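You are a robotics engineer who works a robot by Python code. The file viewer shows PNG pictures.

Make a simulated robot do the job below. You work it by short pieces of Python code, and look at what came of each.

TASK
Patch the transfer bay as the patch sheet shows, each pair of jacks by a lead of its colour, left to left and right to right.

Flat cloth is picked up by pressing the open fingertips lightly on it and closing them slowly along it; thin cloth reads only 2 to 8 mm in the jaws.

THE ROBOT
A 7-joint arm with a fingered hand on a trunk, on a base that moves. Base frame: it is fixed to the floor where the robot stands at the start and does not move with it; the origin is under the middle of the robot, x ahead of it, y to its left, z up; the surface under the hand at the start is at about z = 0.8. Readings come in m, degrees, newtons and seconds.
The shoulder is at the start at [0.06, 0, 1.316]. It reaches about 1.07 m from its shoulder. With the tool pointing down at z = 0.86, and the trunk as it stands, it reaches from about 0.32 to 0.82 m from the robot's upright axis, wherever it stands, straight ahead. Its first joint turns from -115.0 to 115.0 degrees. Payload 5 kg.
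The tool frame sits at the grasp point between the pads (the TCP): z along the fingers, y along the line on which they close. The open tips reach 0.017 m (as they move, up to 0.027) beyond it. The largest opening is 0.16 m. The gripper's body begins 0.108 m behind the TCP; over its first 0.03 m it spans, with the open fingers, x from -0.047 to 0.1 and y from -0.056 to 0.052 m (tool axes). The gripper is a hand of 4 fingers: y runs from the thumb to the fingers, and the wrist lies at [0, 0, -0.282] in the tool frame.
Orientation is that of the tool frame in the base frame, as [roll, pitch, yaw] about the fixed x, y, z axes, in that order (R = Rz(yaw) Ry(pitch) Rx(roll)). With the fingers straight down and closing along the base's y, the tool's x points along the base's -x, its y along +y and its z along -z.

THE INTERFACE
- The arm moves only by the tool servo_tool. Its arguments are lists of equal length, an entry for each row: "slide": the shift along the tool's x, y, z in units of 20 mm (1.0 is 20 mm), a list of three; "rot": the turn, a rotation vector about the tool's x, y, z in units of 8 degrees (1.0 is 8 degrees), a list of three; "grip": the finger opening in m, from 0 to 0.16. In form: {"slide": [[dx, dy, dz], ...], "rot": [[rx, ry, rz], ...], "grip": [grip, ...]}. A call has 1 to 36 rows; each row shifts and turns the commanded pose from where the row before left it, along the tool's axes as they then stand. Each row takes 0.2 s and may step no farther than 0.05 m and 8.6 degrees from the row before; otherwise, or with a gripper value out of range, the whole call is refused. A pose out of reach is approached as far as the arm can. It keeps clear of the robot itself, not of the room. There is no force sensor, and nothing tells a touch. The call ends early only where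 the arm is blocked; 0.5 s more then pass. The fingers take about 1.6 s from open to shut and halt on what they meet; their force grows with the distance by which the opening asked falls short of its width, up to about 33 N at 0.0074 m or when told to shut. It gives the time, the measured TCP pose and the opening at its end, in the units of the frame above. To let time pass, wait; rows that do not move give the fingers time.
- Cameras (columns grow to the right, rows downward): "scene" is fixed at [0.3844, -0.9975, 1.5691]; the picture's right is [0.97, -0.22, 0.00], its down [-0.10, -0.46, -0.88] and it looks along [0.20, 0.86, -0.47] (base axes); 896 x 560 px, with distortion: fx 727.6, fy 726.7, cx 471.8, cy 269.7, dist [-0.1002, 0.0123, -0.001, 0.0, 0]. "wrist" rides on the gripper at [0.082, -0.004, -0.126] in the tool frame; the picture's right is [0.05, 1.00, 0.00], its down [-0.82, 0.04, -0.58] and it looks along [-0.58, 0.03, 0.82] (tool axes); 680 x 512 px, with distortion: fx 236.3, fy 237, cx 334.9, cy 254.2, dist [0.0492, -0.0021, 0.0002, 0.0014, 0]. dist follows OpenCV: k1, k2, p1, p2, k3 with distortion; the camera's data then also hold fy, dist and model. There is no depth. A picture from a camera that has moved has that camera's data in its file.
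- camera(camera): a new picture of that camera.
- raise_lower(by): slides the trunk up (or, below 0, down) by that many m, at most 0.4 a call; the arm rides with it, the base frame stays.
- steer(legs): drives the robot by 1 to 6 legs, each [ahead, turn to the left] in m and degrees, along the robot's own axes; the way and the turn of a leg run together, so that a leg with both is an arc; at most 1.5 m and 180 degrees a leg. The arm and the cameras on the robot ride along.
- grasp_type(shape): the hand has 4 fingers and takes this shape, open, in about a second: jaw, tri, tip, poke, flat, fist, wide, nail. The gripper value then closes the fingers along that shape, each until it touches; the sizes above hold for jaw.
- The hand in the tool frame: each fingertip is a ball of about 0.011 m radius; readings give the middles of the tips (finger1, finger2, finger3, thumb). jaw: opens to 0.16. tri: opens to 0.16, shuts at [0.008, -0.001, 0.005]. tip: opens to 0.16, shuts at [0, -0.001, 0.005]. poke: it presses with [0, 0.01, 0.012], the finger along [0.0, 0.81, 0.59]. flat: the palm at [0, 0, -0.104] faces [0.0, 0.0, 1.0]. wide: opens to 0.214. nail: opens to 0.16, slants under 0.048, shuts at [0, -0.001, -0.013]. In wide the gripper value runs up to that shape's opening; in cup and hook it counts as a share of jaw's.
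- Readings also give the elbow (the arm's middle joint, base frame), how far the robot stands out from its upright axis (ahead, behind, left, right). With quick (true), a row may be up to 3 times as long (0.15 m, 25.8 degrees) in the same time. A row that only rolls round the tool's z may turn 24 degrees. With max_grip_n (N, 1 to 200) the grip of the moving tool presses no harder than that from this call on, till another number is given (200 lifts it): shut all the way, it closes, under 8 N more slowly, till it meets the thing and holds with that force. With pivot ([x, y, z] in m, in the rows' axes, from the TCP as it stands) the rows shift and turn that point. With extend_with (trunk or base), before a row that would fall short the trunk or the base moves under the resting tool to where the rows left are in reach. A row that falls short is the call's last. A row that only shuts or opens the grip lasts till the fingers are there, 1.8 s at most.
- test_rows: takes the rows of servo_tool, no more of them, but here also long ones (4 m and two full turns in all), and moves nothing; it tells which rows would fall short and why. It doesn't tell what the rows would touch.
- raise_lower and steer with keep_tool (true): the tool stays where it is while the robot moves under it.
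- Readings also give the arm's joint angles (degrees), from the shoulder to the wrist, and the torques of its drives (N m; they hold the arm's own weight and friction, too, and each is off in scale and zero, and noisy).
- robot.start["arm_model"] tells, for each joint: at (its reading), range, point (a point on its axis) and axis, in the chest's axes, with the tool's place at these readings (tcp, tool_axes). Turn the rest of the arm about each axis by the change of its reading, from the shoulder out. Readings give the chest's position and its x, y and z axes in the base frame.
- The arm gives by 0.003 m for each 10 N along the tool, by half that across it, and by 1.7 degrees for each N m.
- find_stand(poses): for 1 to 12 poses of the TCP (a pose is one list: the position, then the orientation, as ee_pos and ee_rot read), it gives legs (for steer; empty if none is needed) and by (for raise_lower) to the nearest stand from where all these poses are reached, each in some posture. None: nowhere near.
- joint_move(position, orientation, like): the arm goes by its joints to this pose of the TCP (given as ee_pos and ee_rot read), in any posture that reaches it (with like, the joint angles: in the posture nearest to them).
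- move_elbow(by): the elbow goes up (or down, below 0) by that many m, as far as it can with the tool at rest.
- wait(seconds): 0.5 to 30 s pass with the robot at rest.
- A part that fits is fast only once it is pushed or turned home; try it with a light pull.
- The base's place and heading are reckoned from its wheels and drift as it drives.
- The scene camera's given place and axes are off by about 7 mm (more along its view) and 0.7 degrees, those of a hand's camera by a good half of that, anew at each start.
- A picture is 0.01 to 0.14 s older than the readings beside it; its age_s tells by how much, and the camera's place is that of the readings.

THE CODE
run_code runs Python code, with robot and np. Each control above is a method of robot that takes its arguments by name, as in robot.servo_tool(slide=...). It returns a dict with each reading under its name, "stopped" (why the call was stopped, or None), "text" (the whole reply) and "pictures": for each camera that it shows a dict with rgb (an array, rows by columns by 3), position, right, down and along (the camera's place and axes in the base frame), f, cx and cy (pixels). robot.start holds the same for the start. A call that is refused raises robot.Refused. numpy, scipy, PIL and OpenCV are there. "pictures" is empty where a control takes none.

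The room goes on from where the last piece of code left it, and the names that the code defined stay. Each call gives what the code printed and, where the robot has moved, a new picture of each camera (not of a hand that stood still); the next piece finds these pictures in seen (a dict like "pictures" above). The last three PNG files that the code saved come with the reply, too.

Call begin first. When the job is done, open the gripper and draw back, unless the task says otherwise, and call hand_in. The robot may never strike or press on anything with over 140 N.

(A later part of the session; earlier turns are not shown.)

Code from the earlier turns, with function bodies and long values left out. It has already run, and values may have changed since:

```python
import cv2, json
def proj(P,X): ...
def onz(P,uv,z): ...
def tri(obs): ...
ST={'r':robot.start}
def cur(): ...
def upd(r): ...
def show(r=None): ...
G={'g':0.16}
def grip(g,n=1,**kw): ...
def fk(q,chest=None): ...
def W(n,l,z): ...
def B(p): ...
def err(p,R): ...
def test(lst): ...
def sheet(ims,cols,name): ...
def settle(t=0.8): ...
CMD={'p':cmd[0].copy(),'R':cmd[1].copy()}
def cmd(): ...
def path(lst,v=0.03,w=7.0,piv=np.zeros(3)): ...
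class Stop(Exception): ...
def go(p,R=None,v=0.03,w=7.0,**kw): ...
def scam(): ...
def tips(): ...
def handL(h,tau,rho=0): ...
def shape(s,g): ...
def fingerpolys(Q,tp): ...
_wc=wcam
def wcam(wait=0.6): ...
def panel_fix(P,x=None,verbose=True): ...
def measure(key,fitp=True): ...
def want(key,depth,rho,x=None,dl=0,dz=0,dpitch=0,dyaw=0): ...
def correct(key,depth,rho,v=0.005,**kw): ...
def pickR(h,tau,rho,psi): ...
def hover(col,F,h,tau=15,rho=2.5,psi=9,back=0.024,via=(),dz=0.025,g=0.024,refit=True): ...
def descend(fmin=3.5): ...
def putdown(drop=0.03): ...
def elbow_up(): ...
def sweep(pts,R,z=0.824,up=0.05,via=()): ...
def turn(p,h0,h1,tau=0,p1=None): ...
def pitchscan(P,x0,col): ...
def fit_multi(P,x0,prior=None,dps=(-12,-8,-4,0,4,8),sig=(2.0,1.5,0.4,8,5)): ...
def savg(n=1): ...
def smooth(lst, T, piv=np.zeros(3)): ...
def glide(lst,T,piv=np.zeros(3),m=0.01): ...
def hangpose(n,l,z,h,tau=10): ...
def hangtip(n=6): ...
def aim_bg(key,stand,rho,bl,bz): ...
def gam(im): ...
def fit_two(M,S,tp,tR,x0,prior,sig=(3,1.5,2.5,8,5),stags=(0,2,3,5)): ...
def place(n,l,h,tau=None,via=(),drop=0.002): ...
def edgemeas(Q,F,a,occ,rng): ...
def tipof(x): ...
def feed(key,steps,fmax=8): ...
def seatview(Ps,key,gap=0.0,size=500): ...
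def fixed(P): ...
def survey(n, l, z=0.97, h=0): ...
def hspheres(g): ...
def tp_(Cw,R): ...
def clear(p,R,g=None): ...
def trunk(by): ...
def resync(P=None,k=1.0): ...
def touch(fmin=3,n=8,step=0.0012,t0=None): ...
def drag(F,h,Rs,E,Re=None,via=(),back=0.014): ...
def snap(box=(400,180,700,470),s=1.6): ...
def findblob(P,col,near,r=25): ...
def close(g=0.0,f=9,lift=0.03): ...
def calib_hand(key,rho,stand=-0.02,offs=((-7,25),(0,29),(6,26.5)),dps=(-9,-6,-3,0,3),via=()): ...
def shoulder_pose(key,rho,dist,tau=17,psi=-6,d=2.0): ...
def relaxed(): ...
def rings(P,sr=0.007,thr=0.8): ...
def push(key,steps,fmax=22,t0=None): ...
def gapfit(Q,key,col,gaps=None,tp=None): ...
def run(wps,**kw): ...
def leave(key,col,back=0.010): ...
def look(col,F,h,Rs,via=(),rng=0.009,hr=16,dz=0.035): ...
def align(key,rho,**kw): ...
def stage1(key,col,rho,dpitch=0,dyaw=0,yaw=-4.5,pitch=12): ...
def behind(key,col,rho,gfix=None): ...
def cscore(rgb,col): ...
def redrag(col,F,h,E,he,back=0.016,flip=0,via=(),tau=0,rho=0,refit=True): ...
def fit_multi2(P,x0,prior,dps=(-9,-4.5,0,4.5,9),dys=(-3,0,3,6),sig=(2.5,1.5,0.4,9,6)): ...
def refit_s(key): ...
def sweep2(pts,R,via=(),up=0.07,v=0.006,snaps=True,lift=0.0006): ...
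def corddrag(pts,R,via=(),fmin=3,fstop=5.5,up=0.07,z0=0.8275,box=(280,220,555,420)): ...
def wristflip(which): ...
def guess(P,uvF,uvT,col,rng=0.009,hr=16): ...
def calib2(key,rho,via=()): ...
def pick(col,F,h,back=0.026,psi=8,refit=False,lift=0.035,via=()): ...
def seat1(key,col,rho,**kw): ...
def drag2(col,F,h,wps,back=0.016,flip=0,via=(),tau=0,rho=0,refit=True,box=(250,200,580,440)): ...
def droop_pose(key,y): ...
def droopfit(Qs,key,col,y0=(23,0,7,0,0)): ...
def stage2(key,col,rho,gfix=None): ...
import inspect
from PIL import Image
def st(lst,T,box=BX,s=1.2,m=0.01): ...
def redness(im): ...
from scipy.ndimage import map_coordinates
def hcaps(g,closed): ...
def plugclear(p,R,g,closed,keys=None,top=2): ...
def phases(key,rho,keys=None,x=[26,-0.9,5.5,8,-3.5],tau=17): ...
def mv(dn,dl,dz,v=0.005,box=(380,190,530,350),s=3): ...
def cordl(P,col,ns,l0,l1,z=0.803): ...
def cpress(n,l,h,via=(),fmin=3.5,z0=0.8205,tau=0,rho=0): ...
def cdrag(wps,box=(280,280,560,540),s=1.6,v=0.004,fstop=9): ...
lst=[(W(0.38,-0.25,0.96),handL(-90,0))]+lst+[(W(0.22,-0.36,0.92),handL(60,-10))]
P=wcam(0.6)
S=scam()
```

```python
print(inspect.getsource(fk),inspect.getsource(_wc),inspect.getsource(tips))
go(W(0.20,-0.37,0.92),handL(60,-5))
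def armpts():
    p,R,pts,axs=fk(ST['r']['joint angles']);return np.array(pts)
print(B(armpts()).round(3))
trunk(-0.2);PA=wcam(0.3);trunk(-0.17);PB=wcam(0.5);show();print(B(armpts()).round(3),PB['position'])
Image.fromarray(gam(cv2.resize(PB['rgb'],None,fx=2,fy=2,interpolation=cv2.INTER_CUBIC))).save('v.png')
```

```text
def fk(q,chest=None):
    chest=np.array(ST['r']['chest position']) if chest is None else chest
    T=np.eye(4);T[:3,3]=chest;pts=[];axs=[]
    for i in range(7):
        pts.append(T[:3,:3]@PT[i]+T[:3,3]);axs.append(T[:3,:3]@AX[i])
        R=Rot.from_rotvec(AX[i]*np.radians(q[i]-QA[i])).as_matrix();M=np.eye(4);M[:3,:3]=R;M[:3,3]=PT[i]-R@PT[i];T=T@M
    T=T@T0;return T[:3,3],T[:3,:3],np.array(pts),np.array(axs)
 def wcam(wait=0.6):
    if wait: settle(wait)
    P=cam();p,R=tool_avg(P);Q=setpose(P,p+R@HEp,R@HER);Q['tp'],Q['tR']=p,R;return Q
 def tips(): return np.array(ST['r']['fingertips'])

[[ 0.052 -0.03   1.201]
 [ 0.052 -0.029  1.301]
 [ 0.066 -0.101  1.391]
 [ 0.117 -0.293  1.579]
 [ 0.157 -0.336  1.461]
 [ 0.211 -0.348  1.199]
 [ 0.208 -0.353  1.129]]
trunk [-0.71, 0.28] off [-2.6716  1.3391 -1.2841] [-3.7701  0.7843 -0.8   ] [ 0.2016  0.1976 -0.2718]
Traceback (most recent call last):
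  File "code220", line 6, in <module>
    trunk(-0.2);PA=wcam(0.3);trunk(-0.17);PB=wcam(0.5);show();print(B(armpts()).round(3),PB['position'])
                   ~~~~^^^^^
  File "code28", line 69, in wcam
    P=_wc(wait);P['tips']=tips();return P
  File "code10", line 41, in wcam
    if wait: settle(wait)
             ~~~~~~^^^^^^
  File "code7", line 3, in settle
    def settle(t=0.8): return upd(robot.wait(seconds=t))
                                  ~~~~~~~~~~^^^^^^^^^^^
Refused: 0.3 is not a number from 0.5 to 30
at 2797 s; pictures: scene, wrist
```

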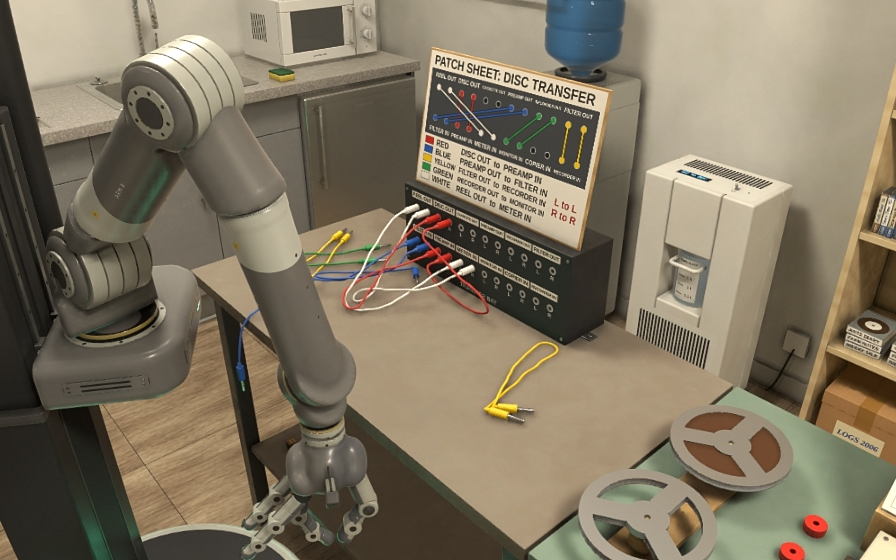

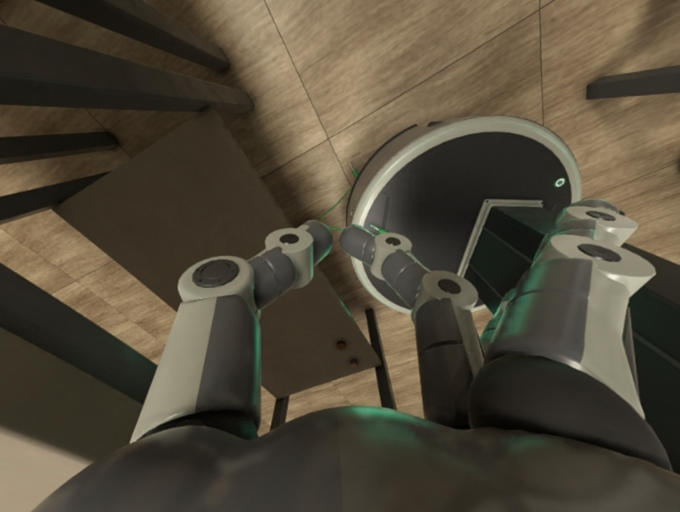

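```python
PA=wcam(0.5);trunk(-0.2)
lst=[(W(0.21,-0.33,0.52),handL(60,15))];print(test(lst)[:200]);run(path(lst,0.02,4));PB=wcam(0.6);show();print(B(armpts()).round(3),PB['position'])
Image.fromarray(gam(cv2.resize(PB['rgb'],None,fx=2,fy=2,interpolation=cv2.INTER_CUBIC))).save('v.png')
```

```text
trunk [-0.51, 0.48] off [-2.6208  1.909  -1.5754] [-3.8701  1.0843 -0.7   ] [ 0.2016  0.1976 -0.2718]
every row is in reach
fingertips at the last pose, as now bent (base frame): [[0.221, -0.215, 0.526], [0.335, -0.182, 0.514], [0.222, -0.157, 0.542], [0.362, -0.182, 0.516]]
t 2803.1 p [0.3452, -0.1902, 0.5194] [179.8, 11.1, -90.8] g 0.0042 q [93.3, 62.7, 56.4, 131.9, -88.0, 50.2, -172.5]
[[ 0.052 -0.03   0.801]
 [ 0.052 -0.03   0.901]
 [-0.004 -0.117  0.954]
 [-0.113 -0.345  1.059]
 [-0.019 -0.384  0.975]
 [ 0.179 -0.384  0.795]
 [ 0.186 -0.372  0.727]] [ 0.3501 -0.2963  0.6293]
at 2803 s; pictures: scene, wrist, v.png
```

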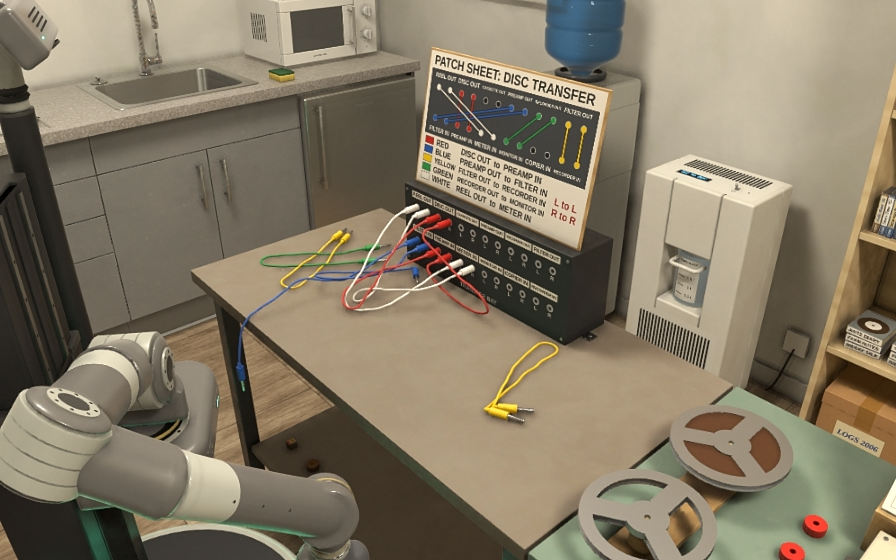

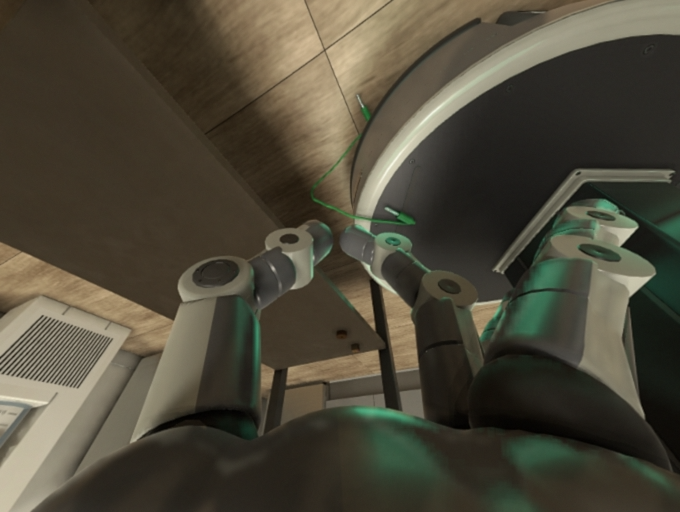

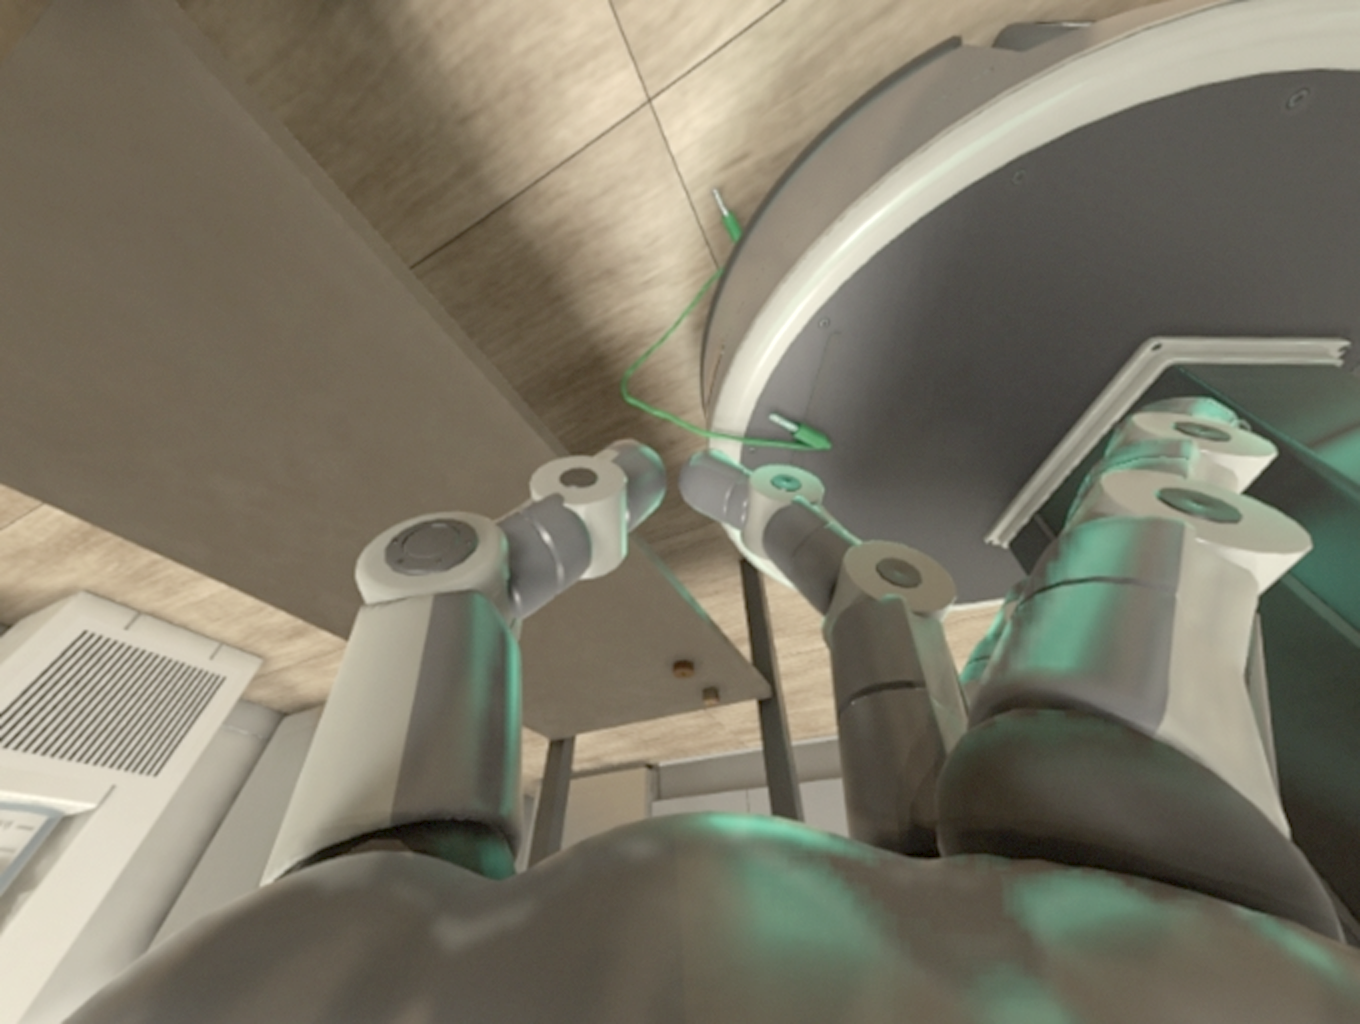

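```python
PH=P
def T3(*obs):
    X,r=tri([(p_,np.array(uv,float)) for p_,uv in obs]);print(X.round(3),B(X).round(3),r);return X
T3((PH,(365.5,214.5)),(PB,(385,208.5)));T3((PH,(383,223)),(PB,(415,222)));T3((PH,(325.5,214.5)),(PB,(311.5,195)));T3((PH,(350,172)),(PB,(358,95)))
print('shelf things');T3((PH,(342.5,319.5)),(PB,(341.5,333)),(S,(312,464)));T3((PH,(377,342)),(PB,(385,347)))
print('shelf corner');T3((PH,(252,126)),(PA,(215,108)))
a=gam(cv2.resize(PH['rgb'][150:250,300:400],None,fx=6,fy=6,interpolation=cv2.INTER_CUBIC));b=gam(cv2.resize(PA['rgb'][150:250,300:400],None,fx=6,fy=6,interpolation=cv2.INTER_CUBIC));c=gam(cv2.resize(PB['rgb'][85:235,280:430],None,fx=4,fy=4,interpolation=cv2.INTER_CUBIC))
Image.fromarray(np.hstack([a,b,c])).save('v.png');print(PH['position'],PA['position'],PB['position'])
```

```text
[ 0.249 -0.044  0.27 ] [ 0.195 -0.162  0.27 ] [array([-0.2,  0. ]), array([ 0.3, -0.1])]
[ 0.186 -0.016  0.27 ] [ 0.154 -0.106  0.27 ] [array([-0.3,  0.1]), array([ 0.6, -0.1])]
[ 0.388 -0.018  0.193] [ 0.328 -0.208  0.193] [array([-0.5, -0.1]), array([0.8, 0.2])]
[ 0.289 -0.146 -0.035] [ 0.179 -0.27  -0.035] [array([-0.5,  0. ]), array([ 0.9, -0. ])]
shelf things
[0.305 0.383 0.307] [0.455 0.182 0.307] [array([0.3, 0.6]), array([0.1, 0.3]), array([0.7, 1.2])]
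[0.149 0.51  0.292] [0.382 0.37  0.292] [array([ 0.2, -0. ]), array([-0.2,  0. ])]
shelf corner
[ 0.608 -0.291  0.249] [ 0.385 -0.553  0.249] [array([0.2, 0.5]), array([-0.4, -0.8])]
[ 0.372  -0.2644  1.0576] [ 0.359  -0.2936  0.8538] [ 0.3501 -0.2963  0.6293]
at 2803 s; pictures: v.png
```

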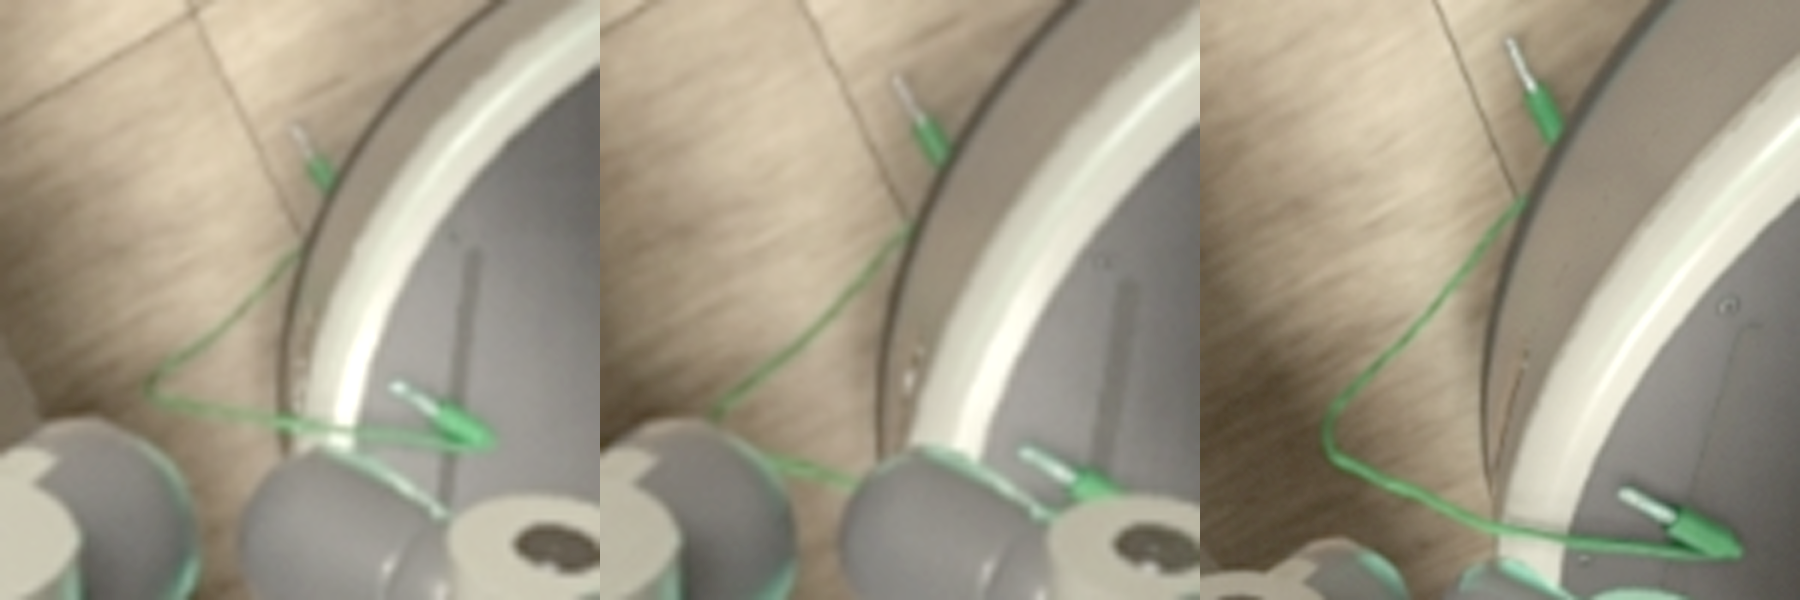

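```python
def Rxz(x,z):
    z=np.array(z,float);z/=np.linalg.norm(z);x=np.array(x,float);x=x-z*(x@z);x/=np.linalg.norm(x);return np.stack([x,np.cross(z,x),z],1)
def lowclear(p,R,g=None):
    g=G['g'] if g is None else g;out=[]
    sp=[('th',(0,-0.013-g/2,0.004),.0125),('thk2',(0,-0.055-g/3,-0.052),.021),('body',(0,0.0,-.135),.056),('cam',(.085,0,-.125),.022),('wr',(0,0,-.282),.065),('wr2',(0,0,-.21),.045)]
    for x in (-.03,.03): sp+=[('f',(x,0.011+g/2,0.006),.011),('fk',(x,0.05+g/3,-0.051),.015)]
    if ST['r']['shape']!='jaw': sp+=[('s1',(.03,.124,-.014),.011),('s3',(-.03,.124,-.014),.011)]
    for nm,c,r in sp:
        X=p+R@np.array(c);x=B(X)
        def bd(lo,hi): return float(np.linalg.norm(np.maximum(0,np.maximum(np.array(lo)-x,x-np.array(hi)))))
        out+=[(bd((.333,-1.2,.76),(.87,.43,.80))-r,nm+'/top'),(bd((.36,-1.2,.68),(.87,.43,.78))-r,nm+'/apron'),(bd((.375,-.58,.24),(.84,.39,.31))-r,nm+'/shelf'),(bd((.35,-.68,0),(.42,-.53,.78))-r,nm+'/leg'),(X[2]-r,nm+'/floor')]
        out.append((float(np.hypot(max(0,np.hypot(*X[:2])-0.295),max(0,X[2]-0.27)))-r,nm+'/base'))
    return sorted(out)
def low(lst,v=0.02,w=5,m=0.015,dry=False):
    wps=path(lst,v,w);t=test(lst);c=min(lowclear(p,R)[0] for p,R in wps)
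    if dry: print(c,t[:400]);return
    if not t.startswith('every') or c[0]<m: raise Stop(str(c)+t)
    run(wps);a=B(armpts());print('clear',round(c[0],3),c[1],'elbow',a[3].round(3),'wrist',a[5].round(3),ST['r']['joint angles'])
CMD['p'],CMD['R']=cur()
shape('jaw',0.06)
p0=W(0.21,-0.36,0.52)
low([(p0,handL(20,0))],w=4);low([(p0,handL(-60,0))]);low([(p0,handL(-140,0))]);low([(p0,handL(-209,0))])
RG=Rxz((1,0,0),(0,0.707,-0.707));XG=np.array([0.35,-0.017,0.23]);pG=XG+RG[:,2]*0.035
low([(pG-RG[:,2]*0.2,RG),(pG,RG)],dry=True);show()
```

```text
clear 0.058 wr/top elbow [-0.074 -0.353  1.076] wrist [ 0.209 -0.356  0.8  ] [86.9, 59.9, 55.2, 134.1, -103.1, 52.7, -116.3]
clear 0.058 wr/top elbow [-0.105 -0.357  1.042] wrist [ 0.209 -0.359  0.802] [91.4, 66.3, 60.2, 133.6, -108.4, 61.4, -39.5]
clear 0.058 wr/top elbow [-0.141 -0.357  0.984] wrist [ 0.21  -0.36   0.802] [96.3, 75.3, 66.3, 133.7, -116.1, 73.9, 35.5]
clear 0.052 cam/apron elbow [-0.167 -0.351  0.922] wrist [ 0.21  -0.361  0.802] [100.1, 85.1, 71.4, 133.6, -124.6, 86.8, 98.2]
(0.014451244341475388, 'f/base') every row is in reach
fingertips at the last pose, as now bent (base frame): [[0.38, -0.017, 0.171], [0.35, -0.017, 0.171], [0.32, -0.017, 0.171], [0.35, 0.04, 0.231]]
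t 2819.6 p [0.3612, -0.2091, 0.5197] [-179.8, 0.0, 0.5] g 0.0597 q [100.1, 85.1, 71.4, 133.6, -124.6, 86.8, 98.2]
at 2820 s; pictures: scene, wrist
```

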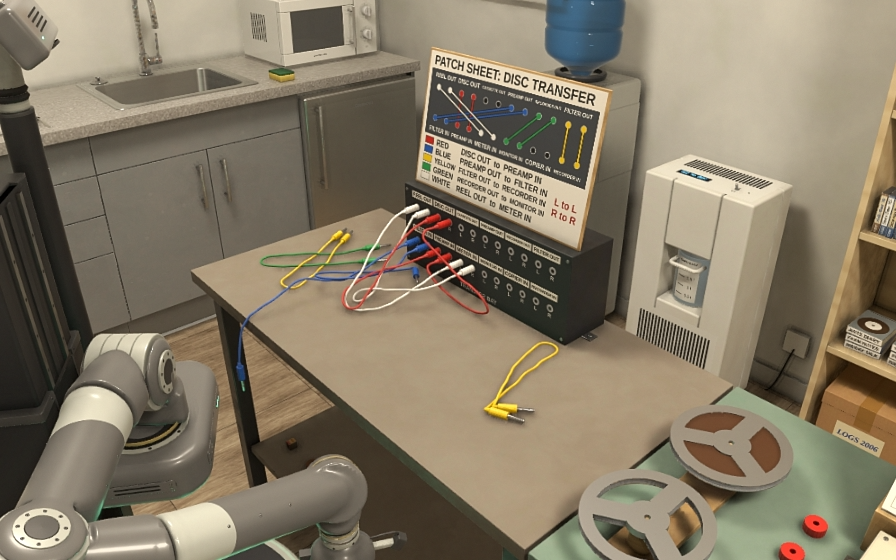

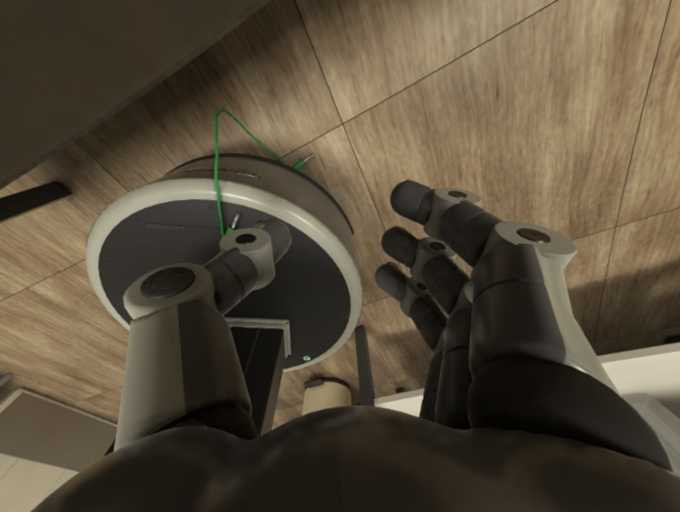

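```python
PC=wcam(0.6)
low([(np.array([0.355,-0.16,0.40]),Rxz((1,0,0),(0,0.5,-0.866))),(pG-RG[:,2]*0.15,RG)],v=0.015,w=4)
PD=wcam(0.6)
def cord3d(Ps,col,xs,yr,zr,res=0.001):
    out=[]
    SCs=[cv2.GaussianBlur(np.clip(cscore(P_['rgb'],col),0,1).astype(np.float32),(0,0),0.7) for P_ in Ps]
    for x in xs:
        Y,Z=np.meshgrid(np.arange(*yr,res),np.arange(*zr,res));X=np.c_[np.full(Y.size,x),Y.ravel(),Z.ravel()];s=np.ones(len(X))
        for P_,sc in zip(Ps,SCs):
            uv=proj(P_,X);s*=map_coordinates(sc,[uv[:,1],uv[:,0]],order=1)+0.02
        i=np.argmax(s);out.append(np.r_[X[i],s[i]**(1/len(Ps))])
    return np.array(out).round(3)
print(cord3d([PB,PC,PD],'green',np.arange(0.27,0.395,0.015),(-0.06,0.03),(0.17,0.30)))
Image.fromarray(gam(cv2.resize(PD['rgb'],None,fx=2,fy=2,interpolation=cv2.INTER_CUBIC))).save('v.png');show()
```

```text
clear 0.038 f/base elbow [-0.145 -0.322  0.74 ] wrist [ 0.158 -0.429  0.51 ] [99.4, 111.1, 50.1, 98.3, -85.5, 66.2, 56.8]
[[ 0.27  -0.021  0.273  0.958]
 [ 0.285 -0.018  0.264  0.781]
 [ 0.3   -0.017  0.261  0.915]
 [ 0.315 -0.019  0.258  0.91 ]
 [ 0.33  -0.018  0.245  0.93 ]
 [ 0.345 -0.018  0.233  0.947]
 [ 0.36  -0.014  0.217  0.88 ]
 [ 0.375 -0.012  0.203  0.921]
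 [ 0.39  -0.012  0.182  0.846]]
t 2824.7 p [0.3508, -0.0967, 0.3084] [-135.3, -0.3, -0.2] g 0.0597 q [99.5, 111.0, 50.1, 98.4, -85.6, 66.2, 56.9]
at 2825 s; pictures: scene, wrist, v.png
```

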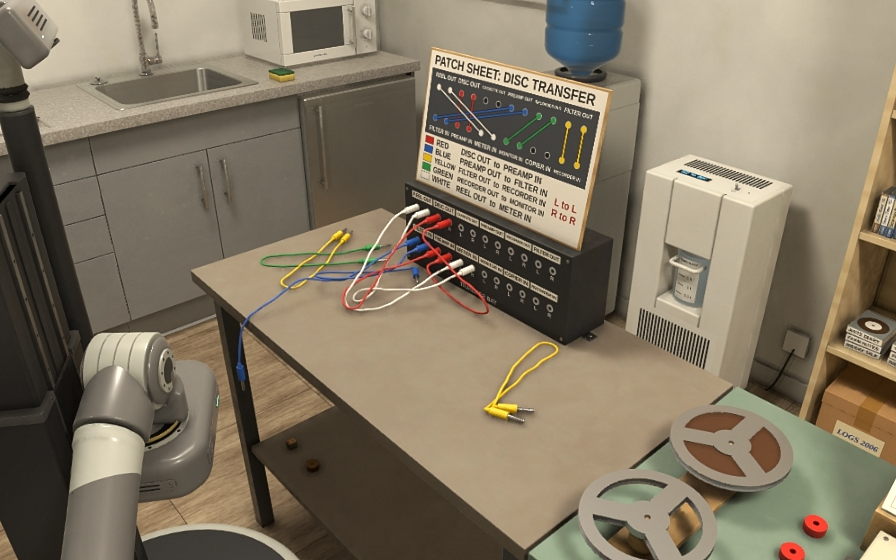

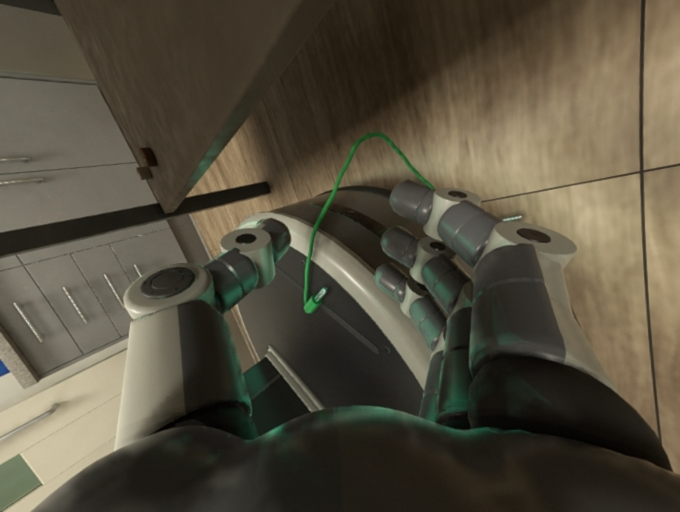

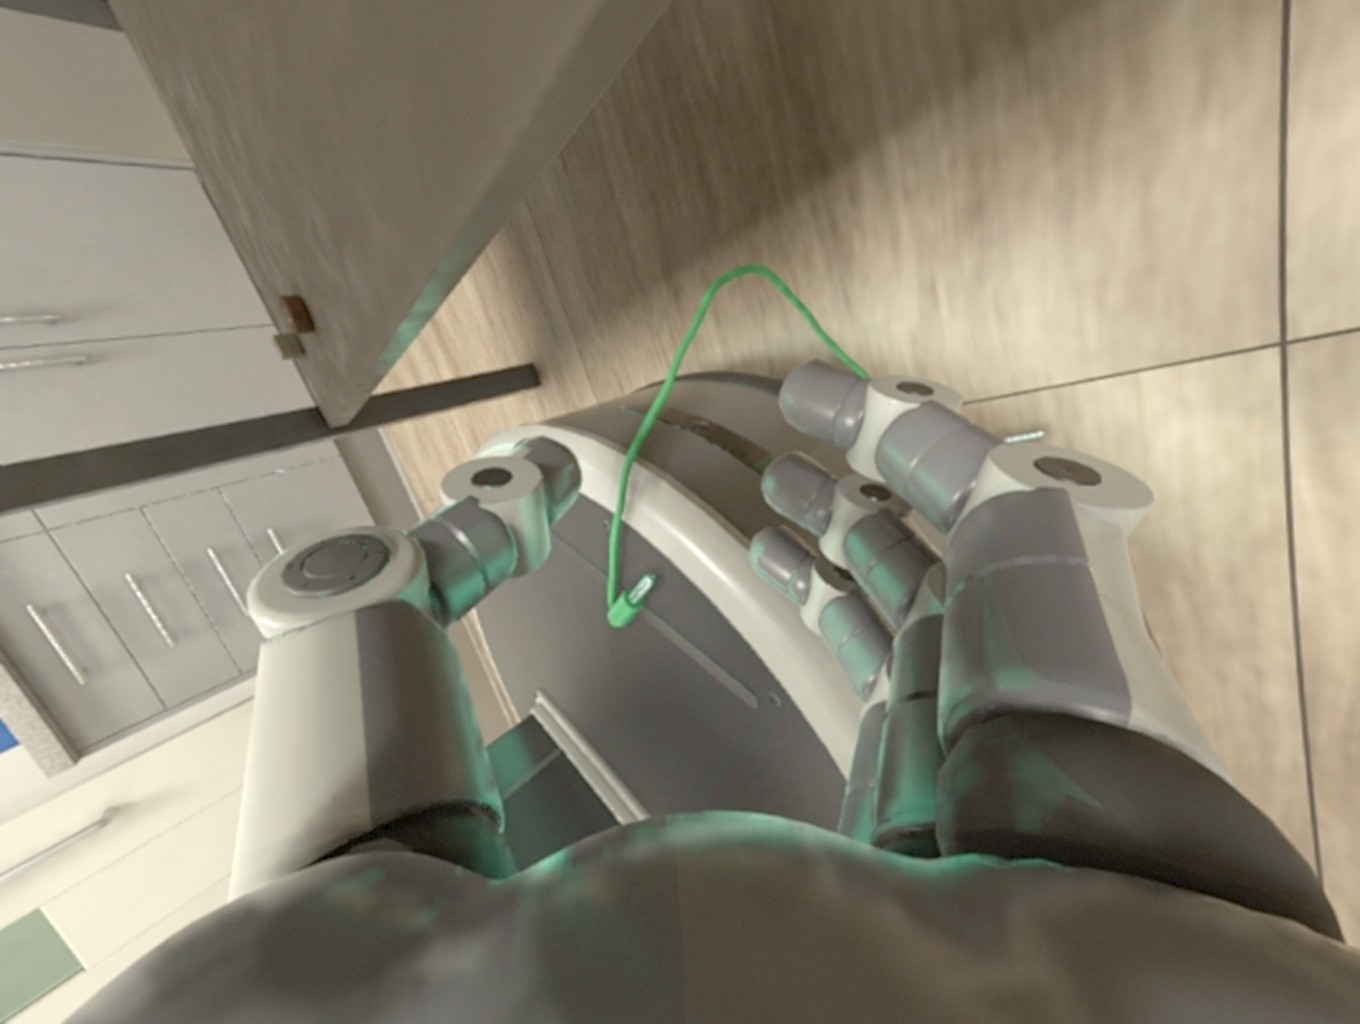

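```python
grip(0.07)
RG=Rxz((1,0,0),(0,0.866,-0.5));XG=np.array([0.358,-0.0145,0.219]);pG=XG+RG[:,2]*0.04+RG[:,1]*0.008
low([(pG-RG[:,2]*0.09,RG)],v=0.01,w=3);P=wcam(0.6);resync(P,0.9);ims=[gam(P['rgb'])]
low([(pG-RG[:,2]*0.045,RG)],v=0.008,m=0.008);P=wcam(0.6);ims.append(gam(P['rgb']))
print((P['tR'].T@(XG-P['tp'])).round(4))
low([(pG,RG)],v=0.008,m=0.006);P=wcam(0.6);ims.append(gam(P['rgb']))
sheet(ims[:2],2,'v.png');show()
```

```text
clear 0.032 f/base elbow [ 0.025 -0.387  0.743] wrist [ 0.16  -0.444  0.376] [67.1, 107.6, 22.6, 73.5, -14.2, 63.3, 7.4]
clear 0.025 f/base elbow [ 0.212 -0.348  0.744] wrist [ 0.177 -0.408  0.355] [32.4, 108.0, -9.3, 72.7, 40.6, 79.9, -28.5]
[-0.0001 -0.0064  0.0055]
Traceback (most recent call last):
  File "code225", line 6, in <module>
    low([(pG,RG)],v=0.008,m=0.006);P=wcam(0.6);ims.append(gam(P['rgb']))
    ~~~^^^^^^^^^^^^^^^^^^^^^^^^^^^
  File "code223", line 17, in low
    if not t.startswith('every') or c[0]<m: raise Stop(str(c)+t)
                                            ^^^^^^^^^^^^^^^^^^^^
Stop: (0.013597004336704376, 'cam/shelf')would fall short: row 1 (row 1: the arm would meet the robot's body; short by 0.045 m and 0.0 degrees; the last pose is in reach with the trunk moved by -0.05 m; with extend_with the robot looks for a place from which the rows are in reach)
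fingertips at the last pose, as now bent (base frame): [[0.387, -0.001, 0.149], [0.357, -0.001, 0.149], [0.327, -0.002, 0.149], [0.358, 0.043, 0.23]]
at 2834 s; pictures: scene, wrist
```

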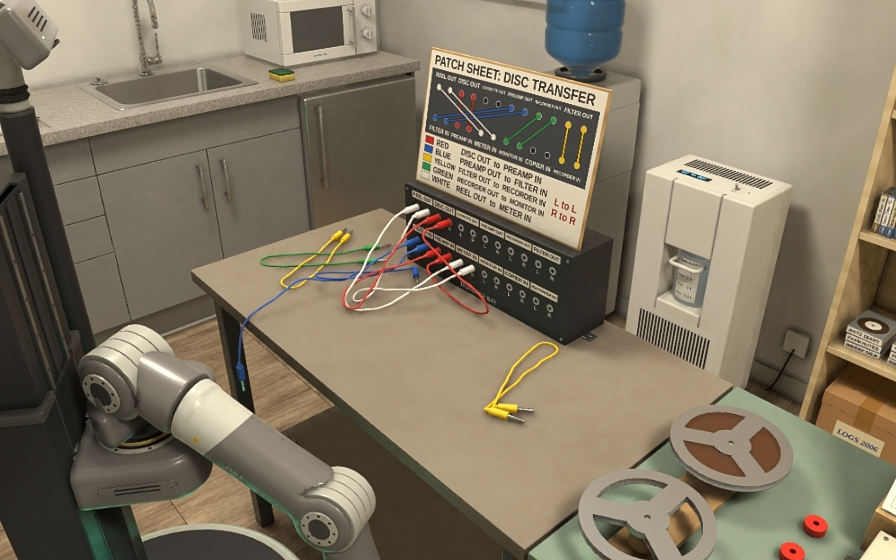

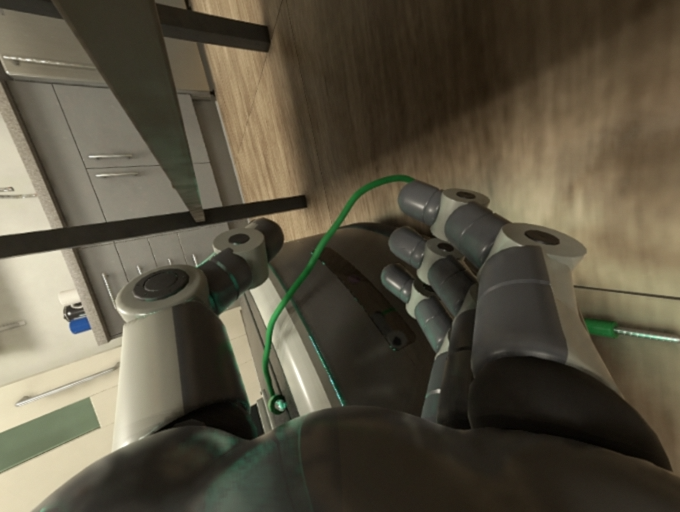

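```python
def trunk_keep(by):
    r=upd(robot.raise_lower(by=by,keep_tool=True));settle(0.6);a=B(armpts());print('trunk',ST['r']['trunk travel left (down, up)'],*err(*cmd()),'elbow',a[3].round(3),ST['r']['joint angles'])
trunk_keep(-0.07);trunk_keep(-0.07)
P=wcam(0.6);resync(P,0.9)
low([(pG,RG)],dry=True);show()
```

```text
trunk [-0.44, 0.55] [0.     0.4302 0.0281] [-0.0001 -0.3    -0.3   ] elbow [ 0.229 -0.365  0.746] [31.5, 97.2, -9.7, 86.8, 41.6, 78.7, -31.7]
trunk [-0.37, 0.62] [-0.4     0.0302  1.4281] [-0.0001 -0.3    -0.3   ] elbow [ 0.236 -0.372  0.746] [30.9, 86.9, -10.1, 98.4, 41.1, 78.4, -33.1]
(0.013597004336704376, 'cam/shelf') every row is in reach
fingertips at the last pose, as now bent (base frame): [[0.388, -0.001, 0.15], [0.358, -0.001, 0.15], [0.328, -0.001, 0.15], [0.358, 0.044, 0.23]]
t 2839.0 p [0.3576, -0.0228, 0.2159] [-120.0, -0.3, -0.3] g 0.069 q [30.9, 86.9, -10.1, 98.4, 41.1, 78.3, -33.1]
at 2839 s; pictures: scene, wrist
```

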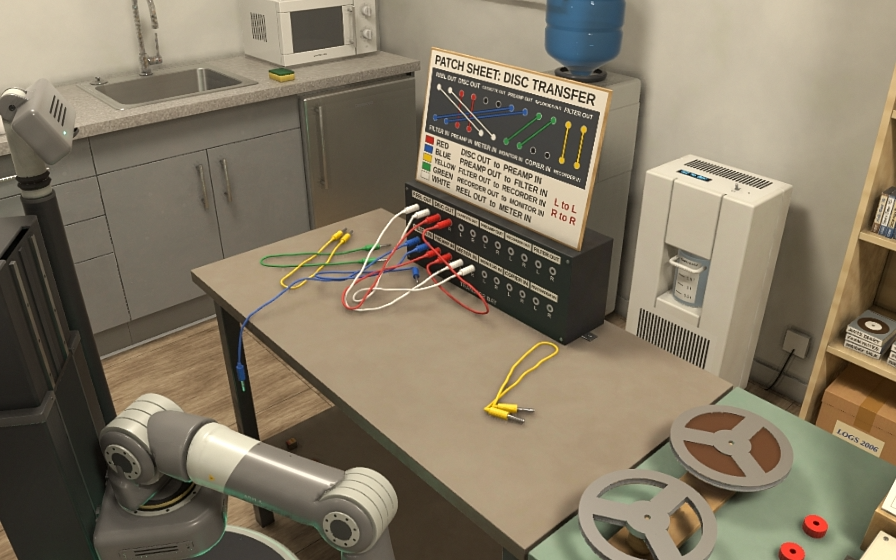

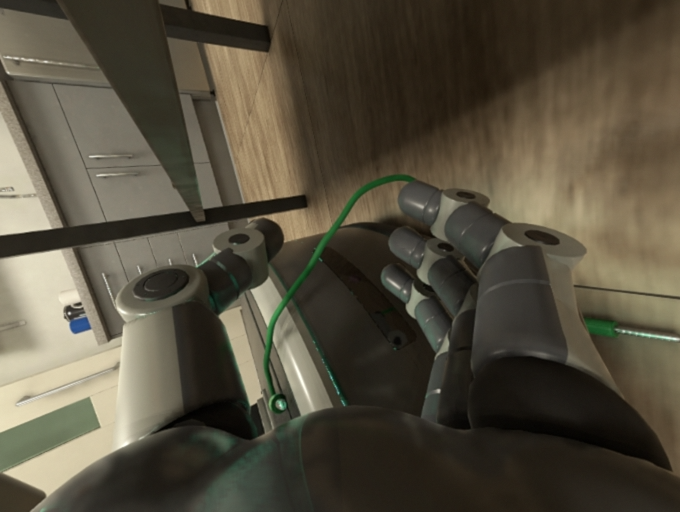

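```python
ims=[]
for d in (0.030,0.015,0.0):
    low([(pG-RG[:,2]*d,RG)],v=0.005,m=0.006);P=wcam(0.5);ims.append(gam(P['rgb'][100:450,150:600]))
    e=B(np.array(ST['r']['elbow']));print(e.round(3))
    if e[0]>0.255: print('elbow near');break
sheet(ims,3,'v.png');show()
```

```text
clear 0.023 f/base elbow [ 0.241 -0.369  0.737] wrist [ 0.184 -0.397  0.347] [30.2, 88.2, -9.2, 98.2, 42.8, 77.0, -33.1]
[ 0.242 -0.367  0.739]
clear 0.02 cam/shelf elbow [ 0.245 -0.366  0.73 ] wrist [ 0.192 -0.386  0.339] [29.5, 89.2, -8.2, 98.1, 44.6, 75.6, -33.1]
[ 0.245 -0.366  0.732]
clear 0.014 cam/shelf elbow [ 0.249 -0.363  0.724] wrist [ 0.197 -0.375  0.332] [28.8, 90.2, -7.4, 98.0, 46.1, 74.4, -33.2]
[ 0.248 -0.361  0.722]
t 2844.1 p [0.3592, 0.0163, 0.1898] [-120.0, -0.3, -0.3] g 0.069 q [28.8, 90.2, -7.4, 98.0, 46.1, 74.3, -33.2]
at 2844 s; pictures: scene, wrist, v.png
```

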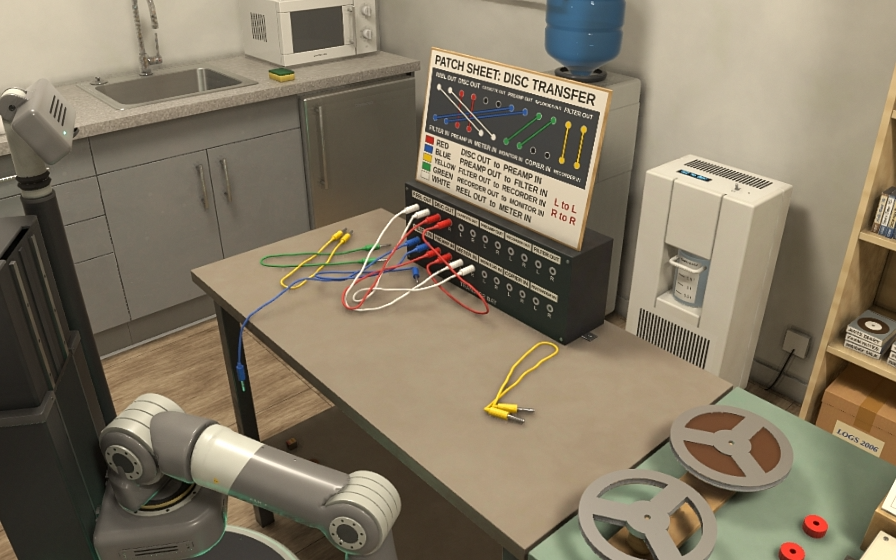

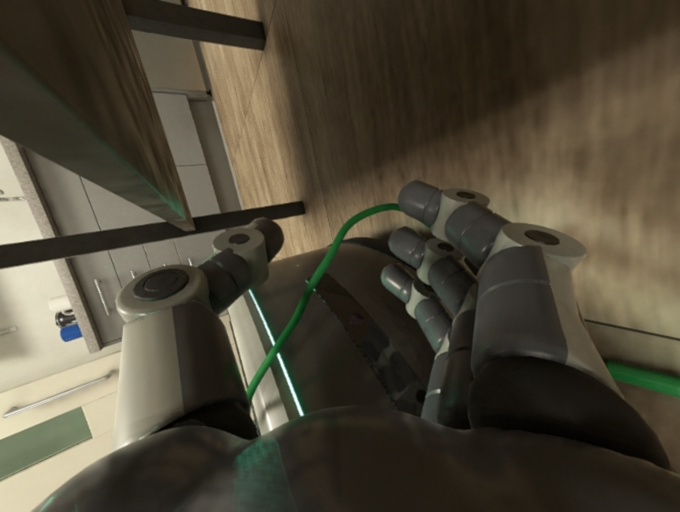

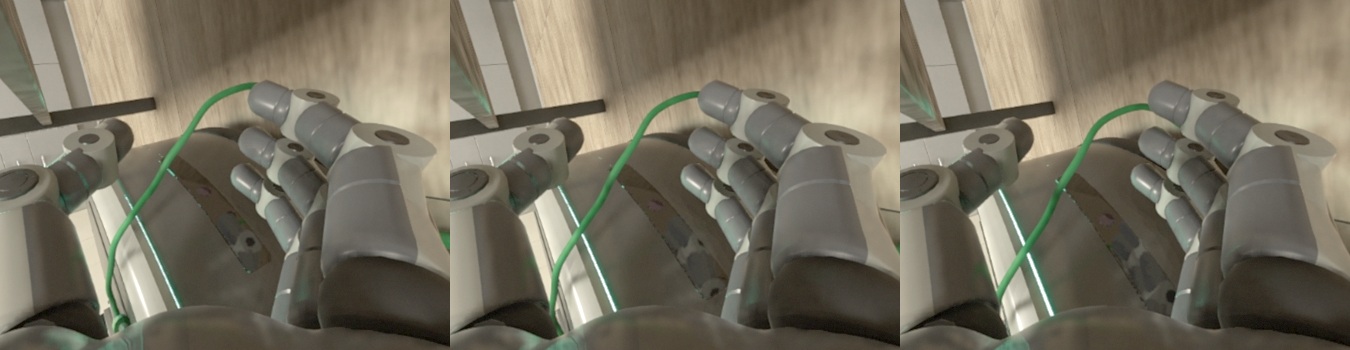

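```python
cp=cord3d([PB,PC,PD],'green',np.arange(0.30,0.395,0.01),(-0.06,0.03),(0.17,0.30))[:,:3]
def cord3z(Ps,col,zs,xr,yr,res=0.001):
    out=[];SCs=[cv2.GaussianBlur(np.clip(cscore(P_['rgb'],col),0,1).astype(np.float32),(0,0),0.7) for P_ in Ps]
    for z in zs:
        X_,Y=np.meshgrid(np.arange(*xr,res),np.arange(*yr,res));X=np.c_[X_.ravel(),Y.ravel(),np.full(Y.size,z)];s=np.ones(len(X))
        for P_,sc in zip(Ps,SCs):
            uv=proj(P_,X);s*=map_coordinates(sc,[uv[:,1],uv[:,0]],order=1)+0.02
        i=np.argmax(s);out.append(np.r_[X[i],s[i]**(1/len(Ps))])
    return np.array(out).round(3)
cz=cord3z([PB,PC,PD],'green',np.arange(0.19,0.07,-0.015),(0.33,0.43),(-0.08,0.03));print(cz)
al=np.vstack([cp,cz[:,:3]]);print(((al-P['tp'])@P['tR']).round(3))
im=gam(cv2.resize(P['rgb'],None,fx=2,fy=2,interpolation=cv2.INTER_CUBIC)).copy()
for u in proj(P,al): cv2.circle(im,(int(u[0]*2),int(u[1]*2)),3,(255,0,255),-1)
Image.fromarray(im).save('v.png')
```

```text
[[ 0.385 -0.009  0.19   0.897]
 [ 0.391 -0.012  0.175  0.815]
 [ 0.391 -0.009  0.16   0.73 ]
 [ 0.387 -0.012  0.145  0.709]
 [ 0.38  -0.013  0.13   0.669]
 [ 0.375 -0.009  0.115  0.566]
 [ 0.357 -0.022  0.1    0.593]
 [ 0.343 -0.03   0.085  0.559]]
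[[-0.059 -0.044 -0.065]
 [-0.049 -0.039 -0.06 ]
 [-0.039 -0.035 -0.059]
 [-0.029 -0.03  -0.058]
 [-0.019 -0.021 -0.051]
 [-0.009 -0.014 -0.045]
 [ 0.001 -0.008 -0.04 ]
 [ 0.011  0.001 -0.033]
 [ 0.021  0.007 -0.028]
 [ 0.031  0.022 -0.021]
 [ 0.026  0.013 -0.022]
 [ 0.032  0.028 -0.017]
 [ 0.032  0.039 -0.007]
 [ 0.028  0.054 -0.002]
 [ 0.021  0.067  0.005]
 [ 0.016  0.078  0.015]
 [-0.002  0.098  0.012]
 [-0.016  0.115  0.012]]
at 2844 s; pictures: v.png
```

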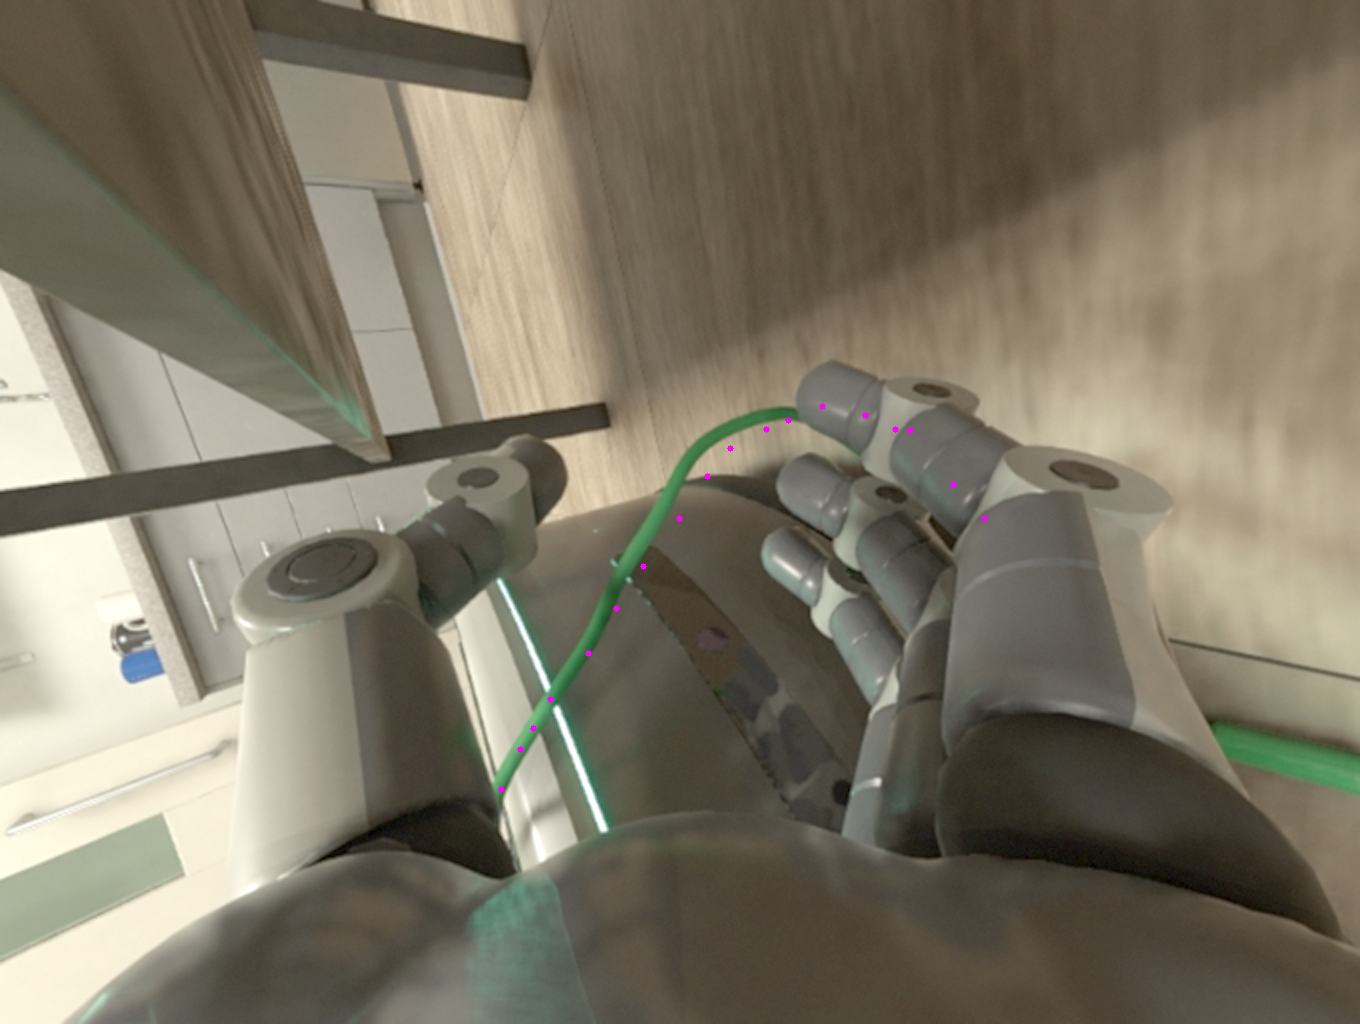

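```python
ims=[]
for g in (0.05,0.03,0.012):
    grip(g,max_grip_n=15);P=wcam(0.5);ims.append(gam(P['rgb'][100:450,150:600]));print(ST['r']['grip_width'])
sheet(ims,3,'v.png');show()
```

```text
0.0496
0.0295
0.0123
t 2849.8 p [0.3592, 0.0162, 0.1898] [-120.0, -0.3, -0.3] g 0.0123 q [28.8, 90.2, -7.4, 98.0, 46.1, 74.3, -33.2]
at 2850 s; pictures: scene, wrist, v.png
```

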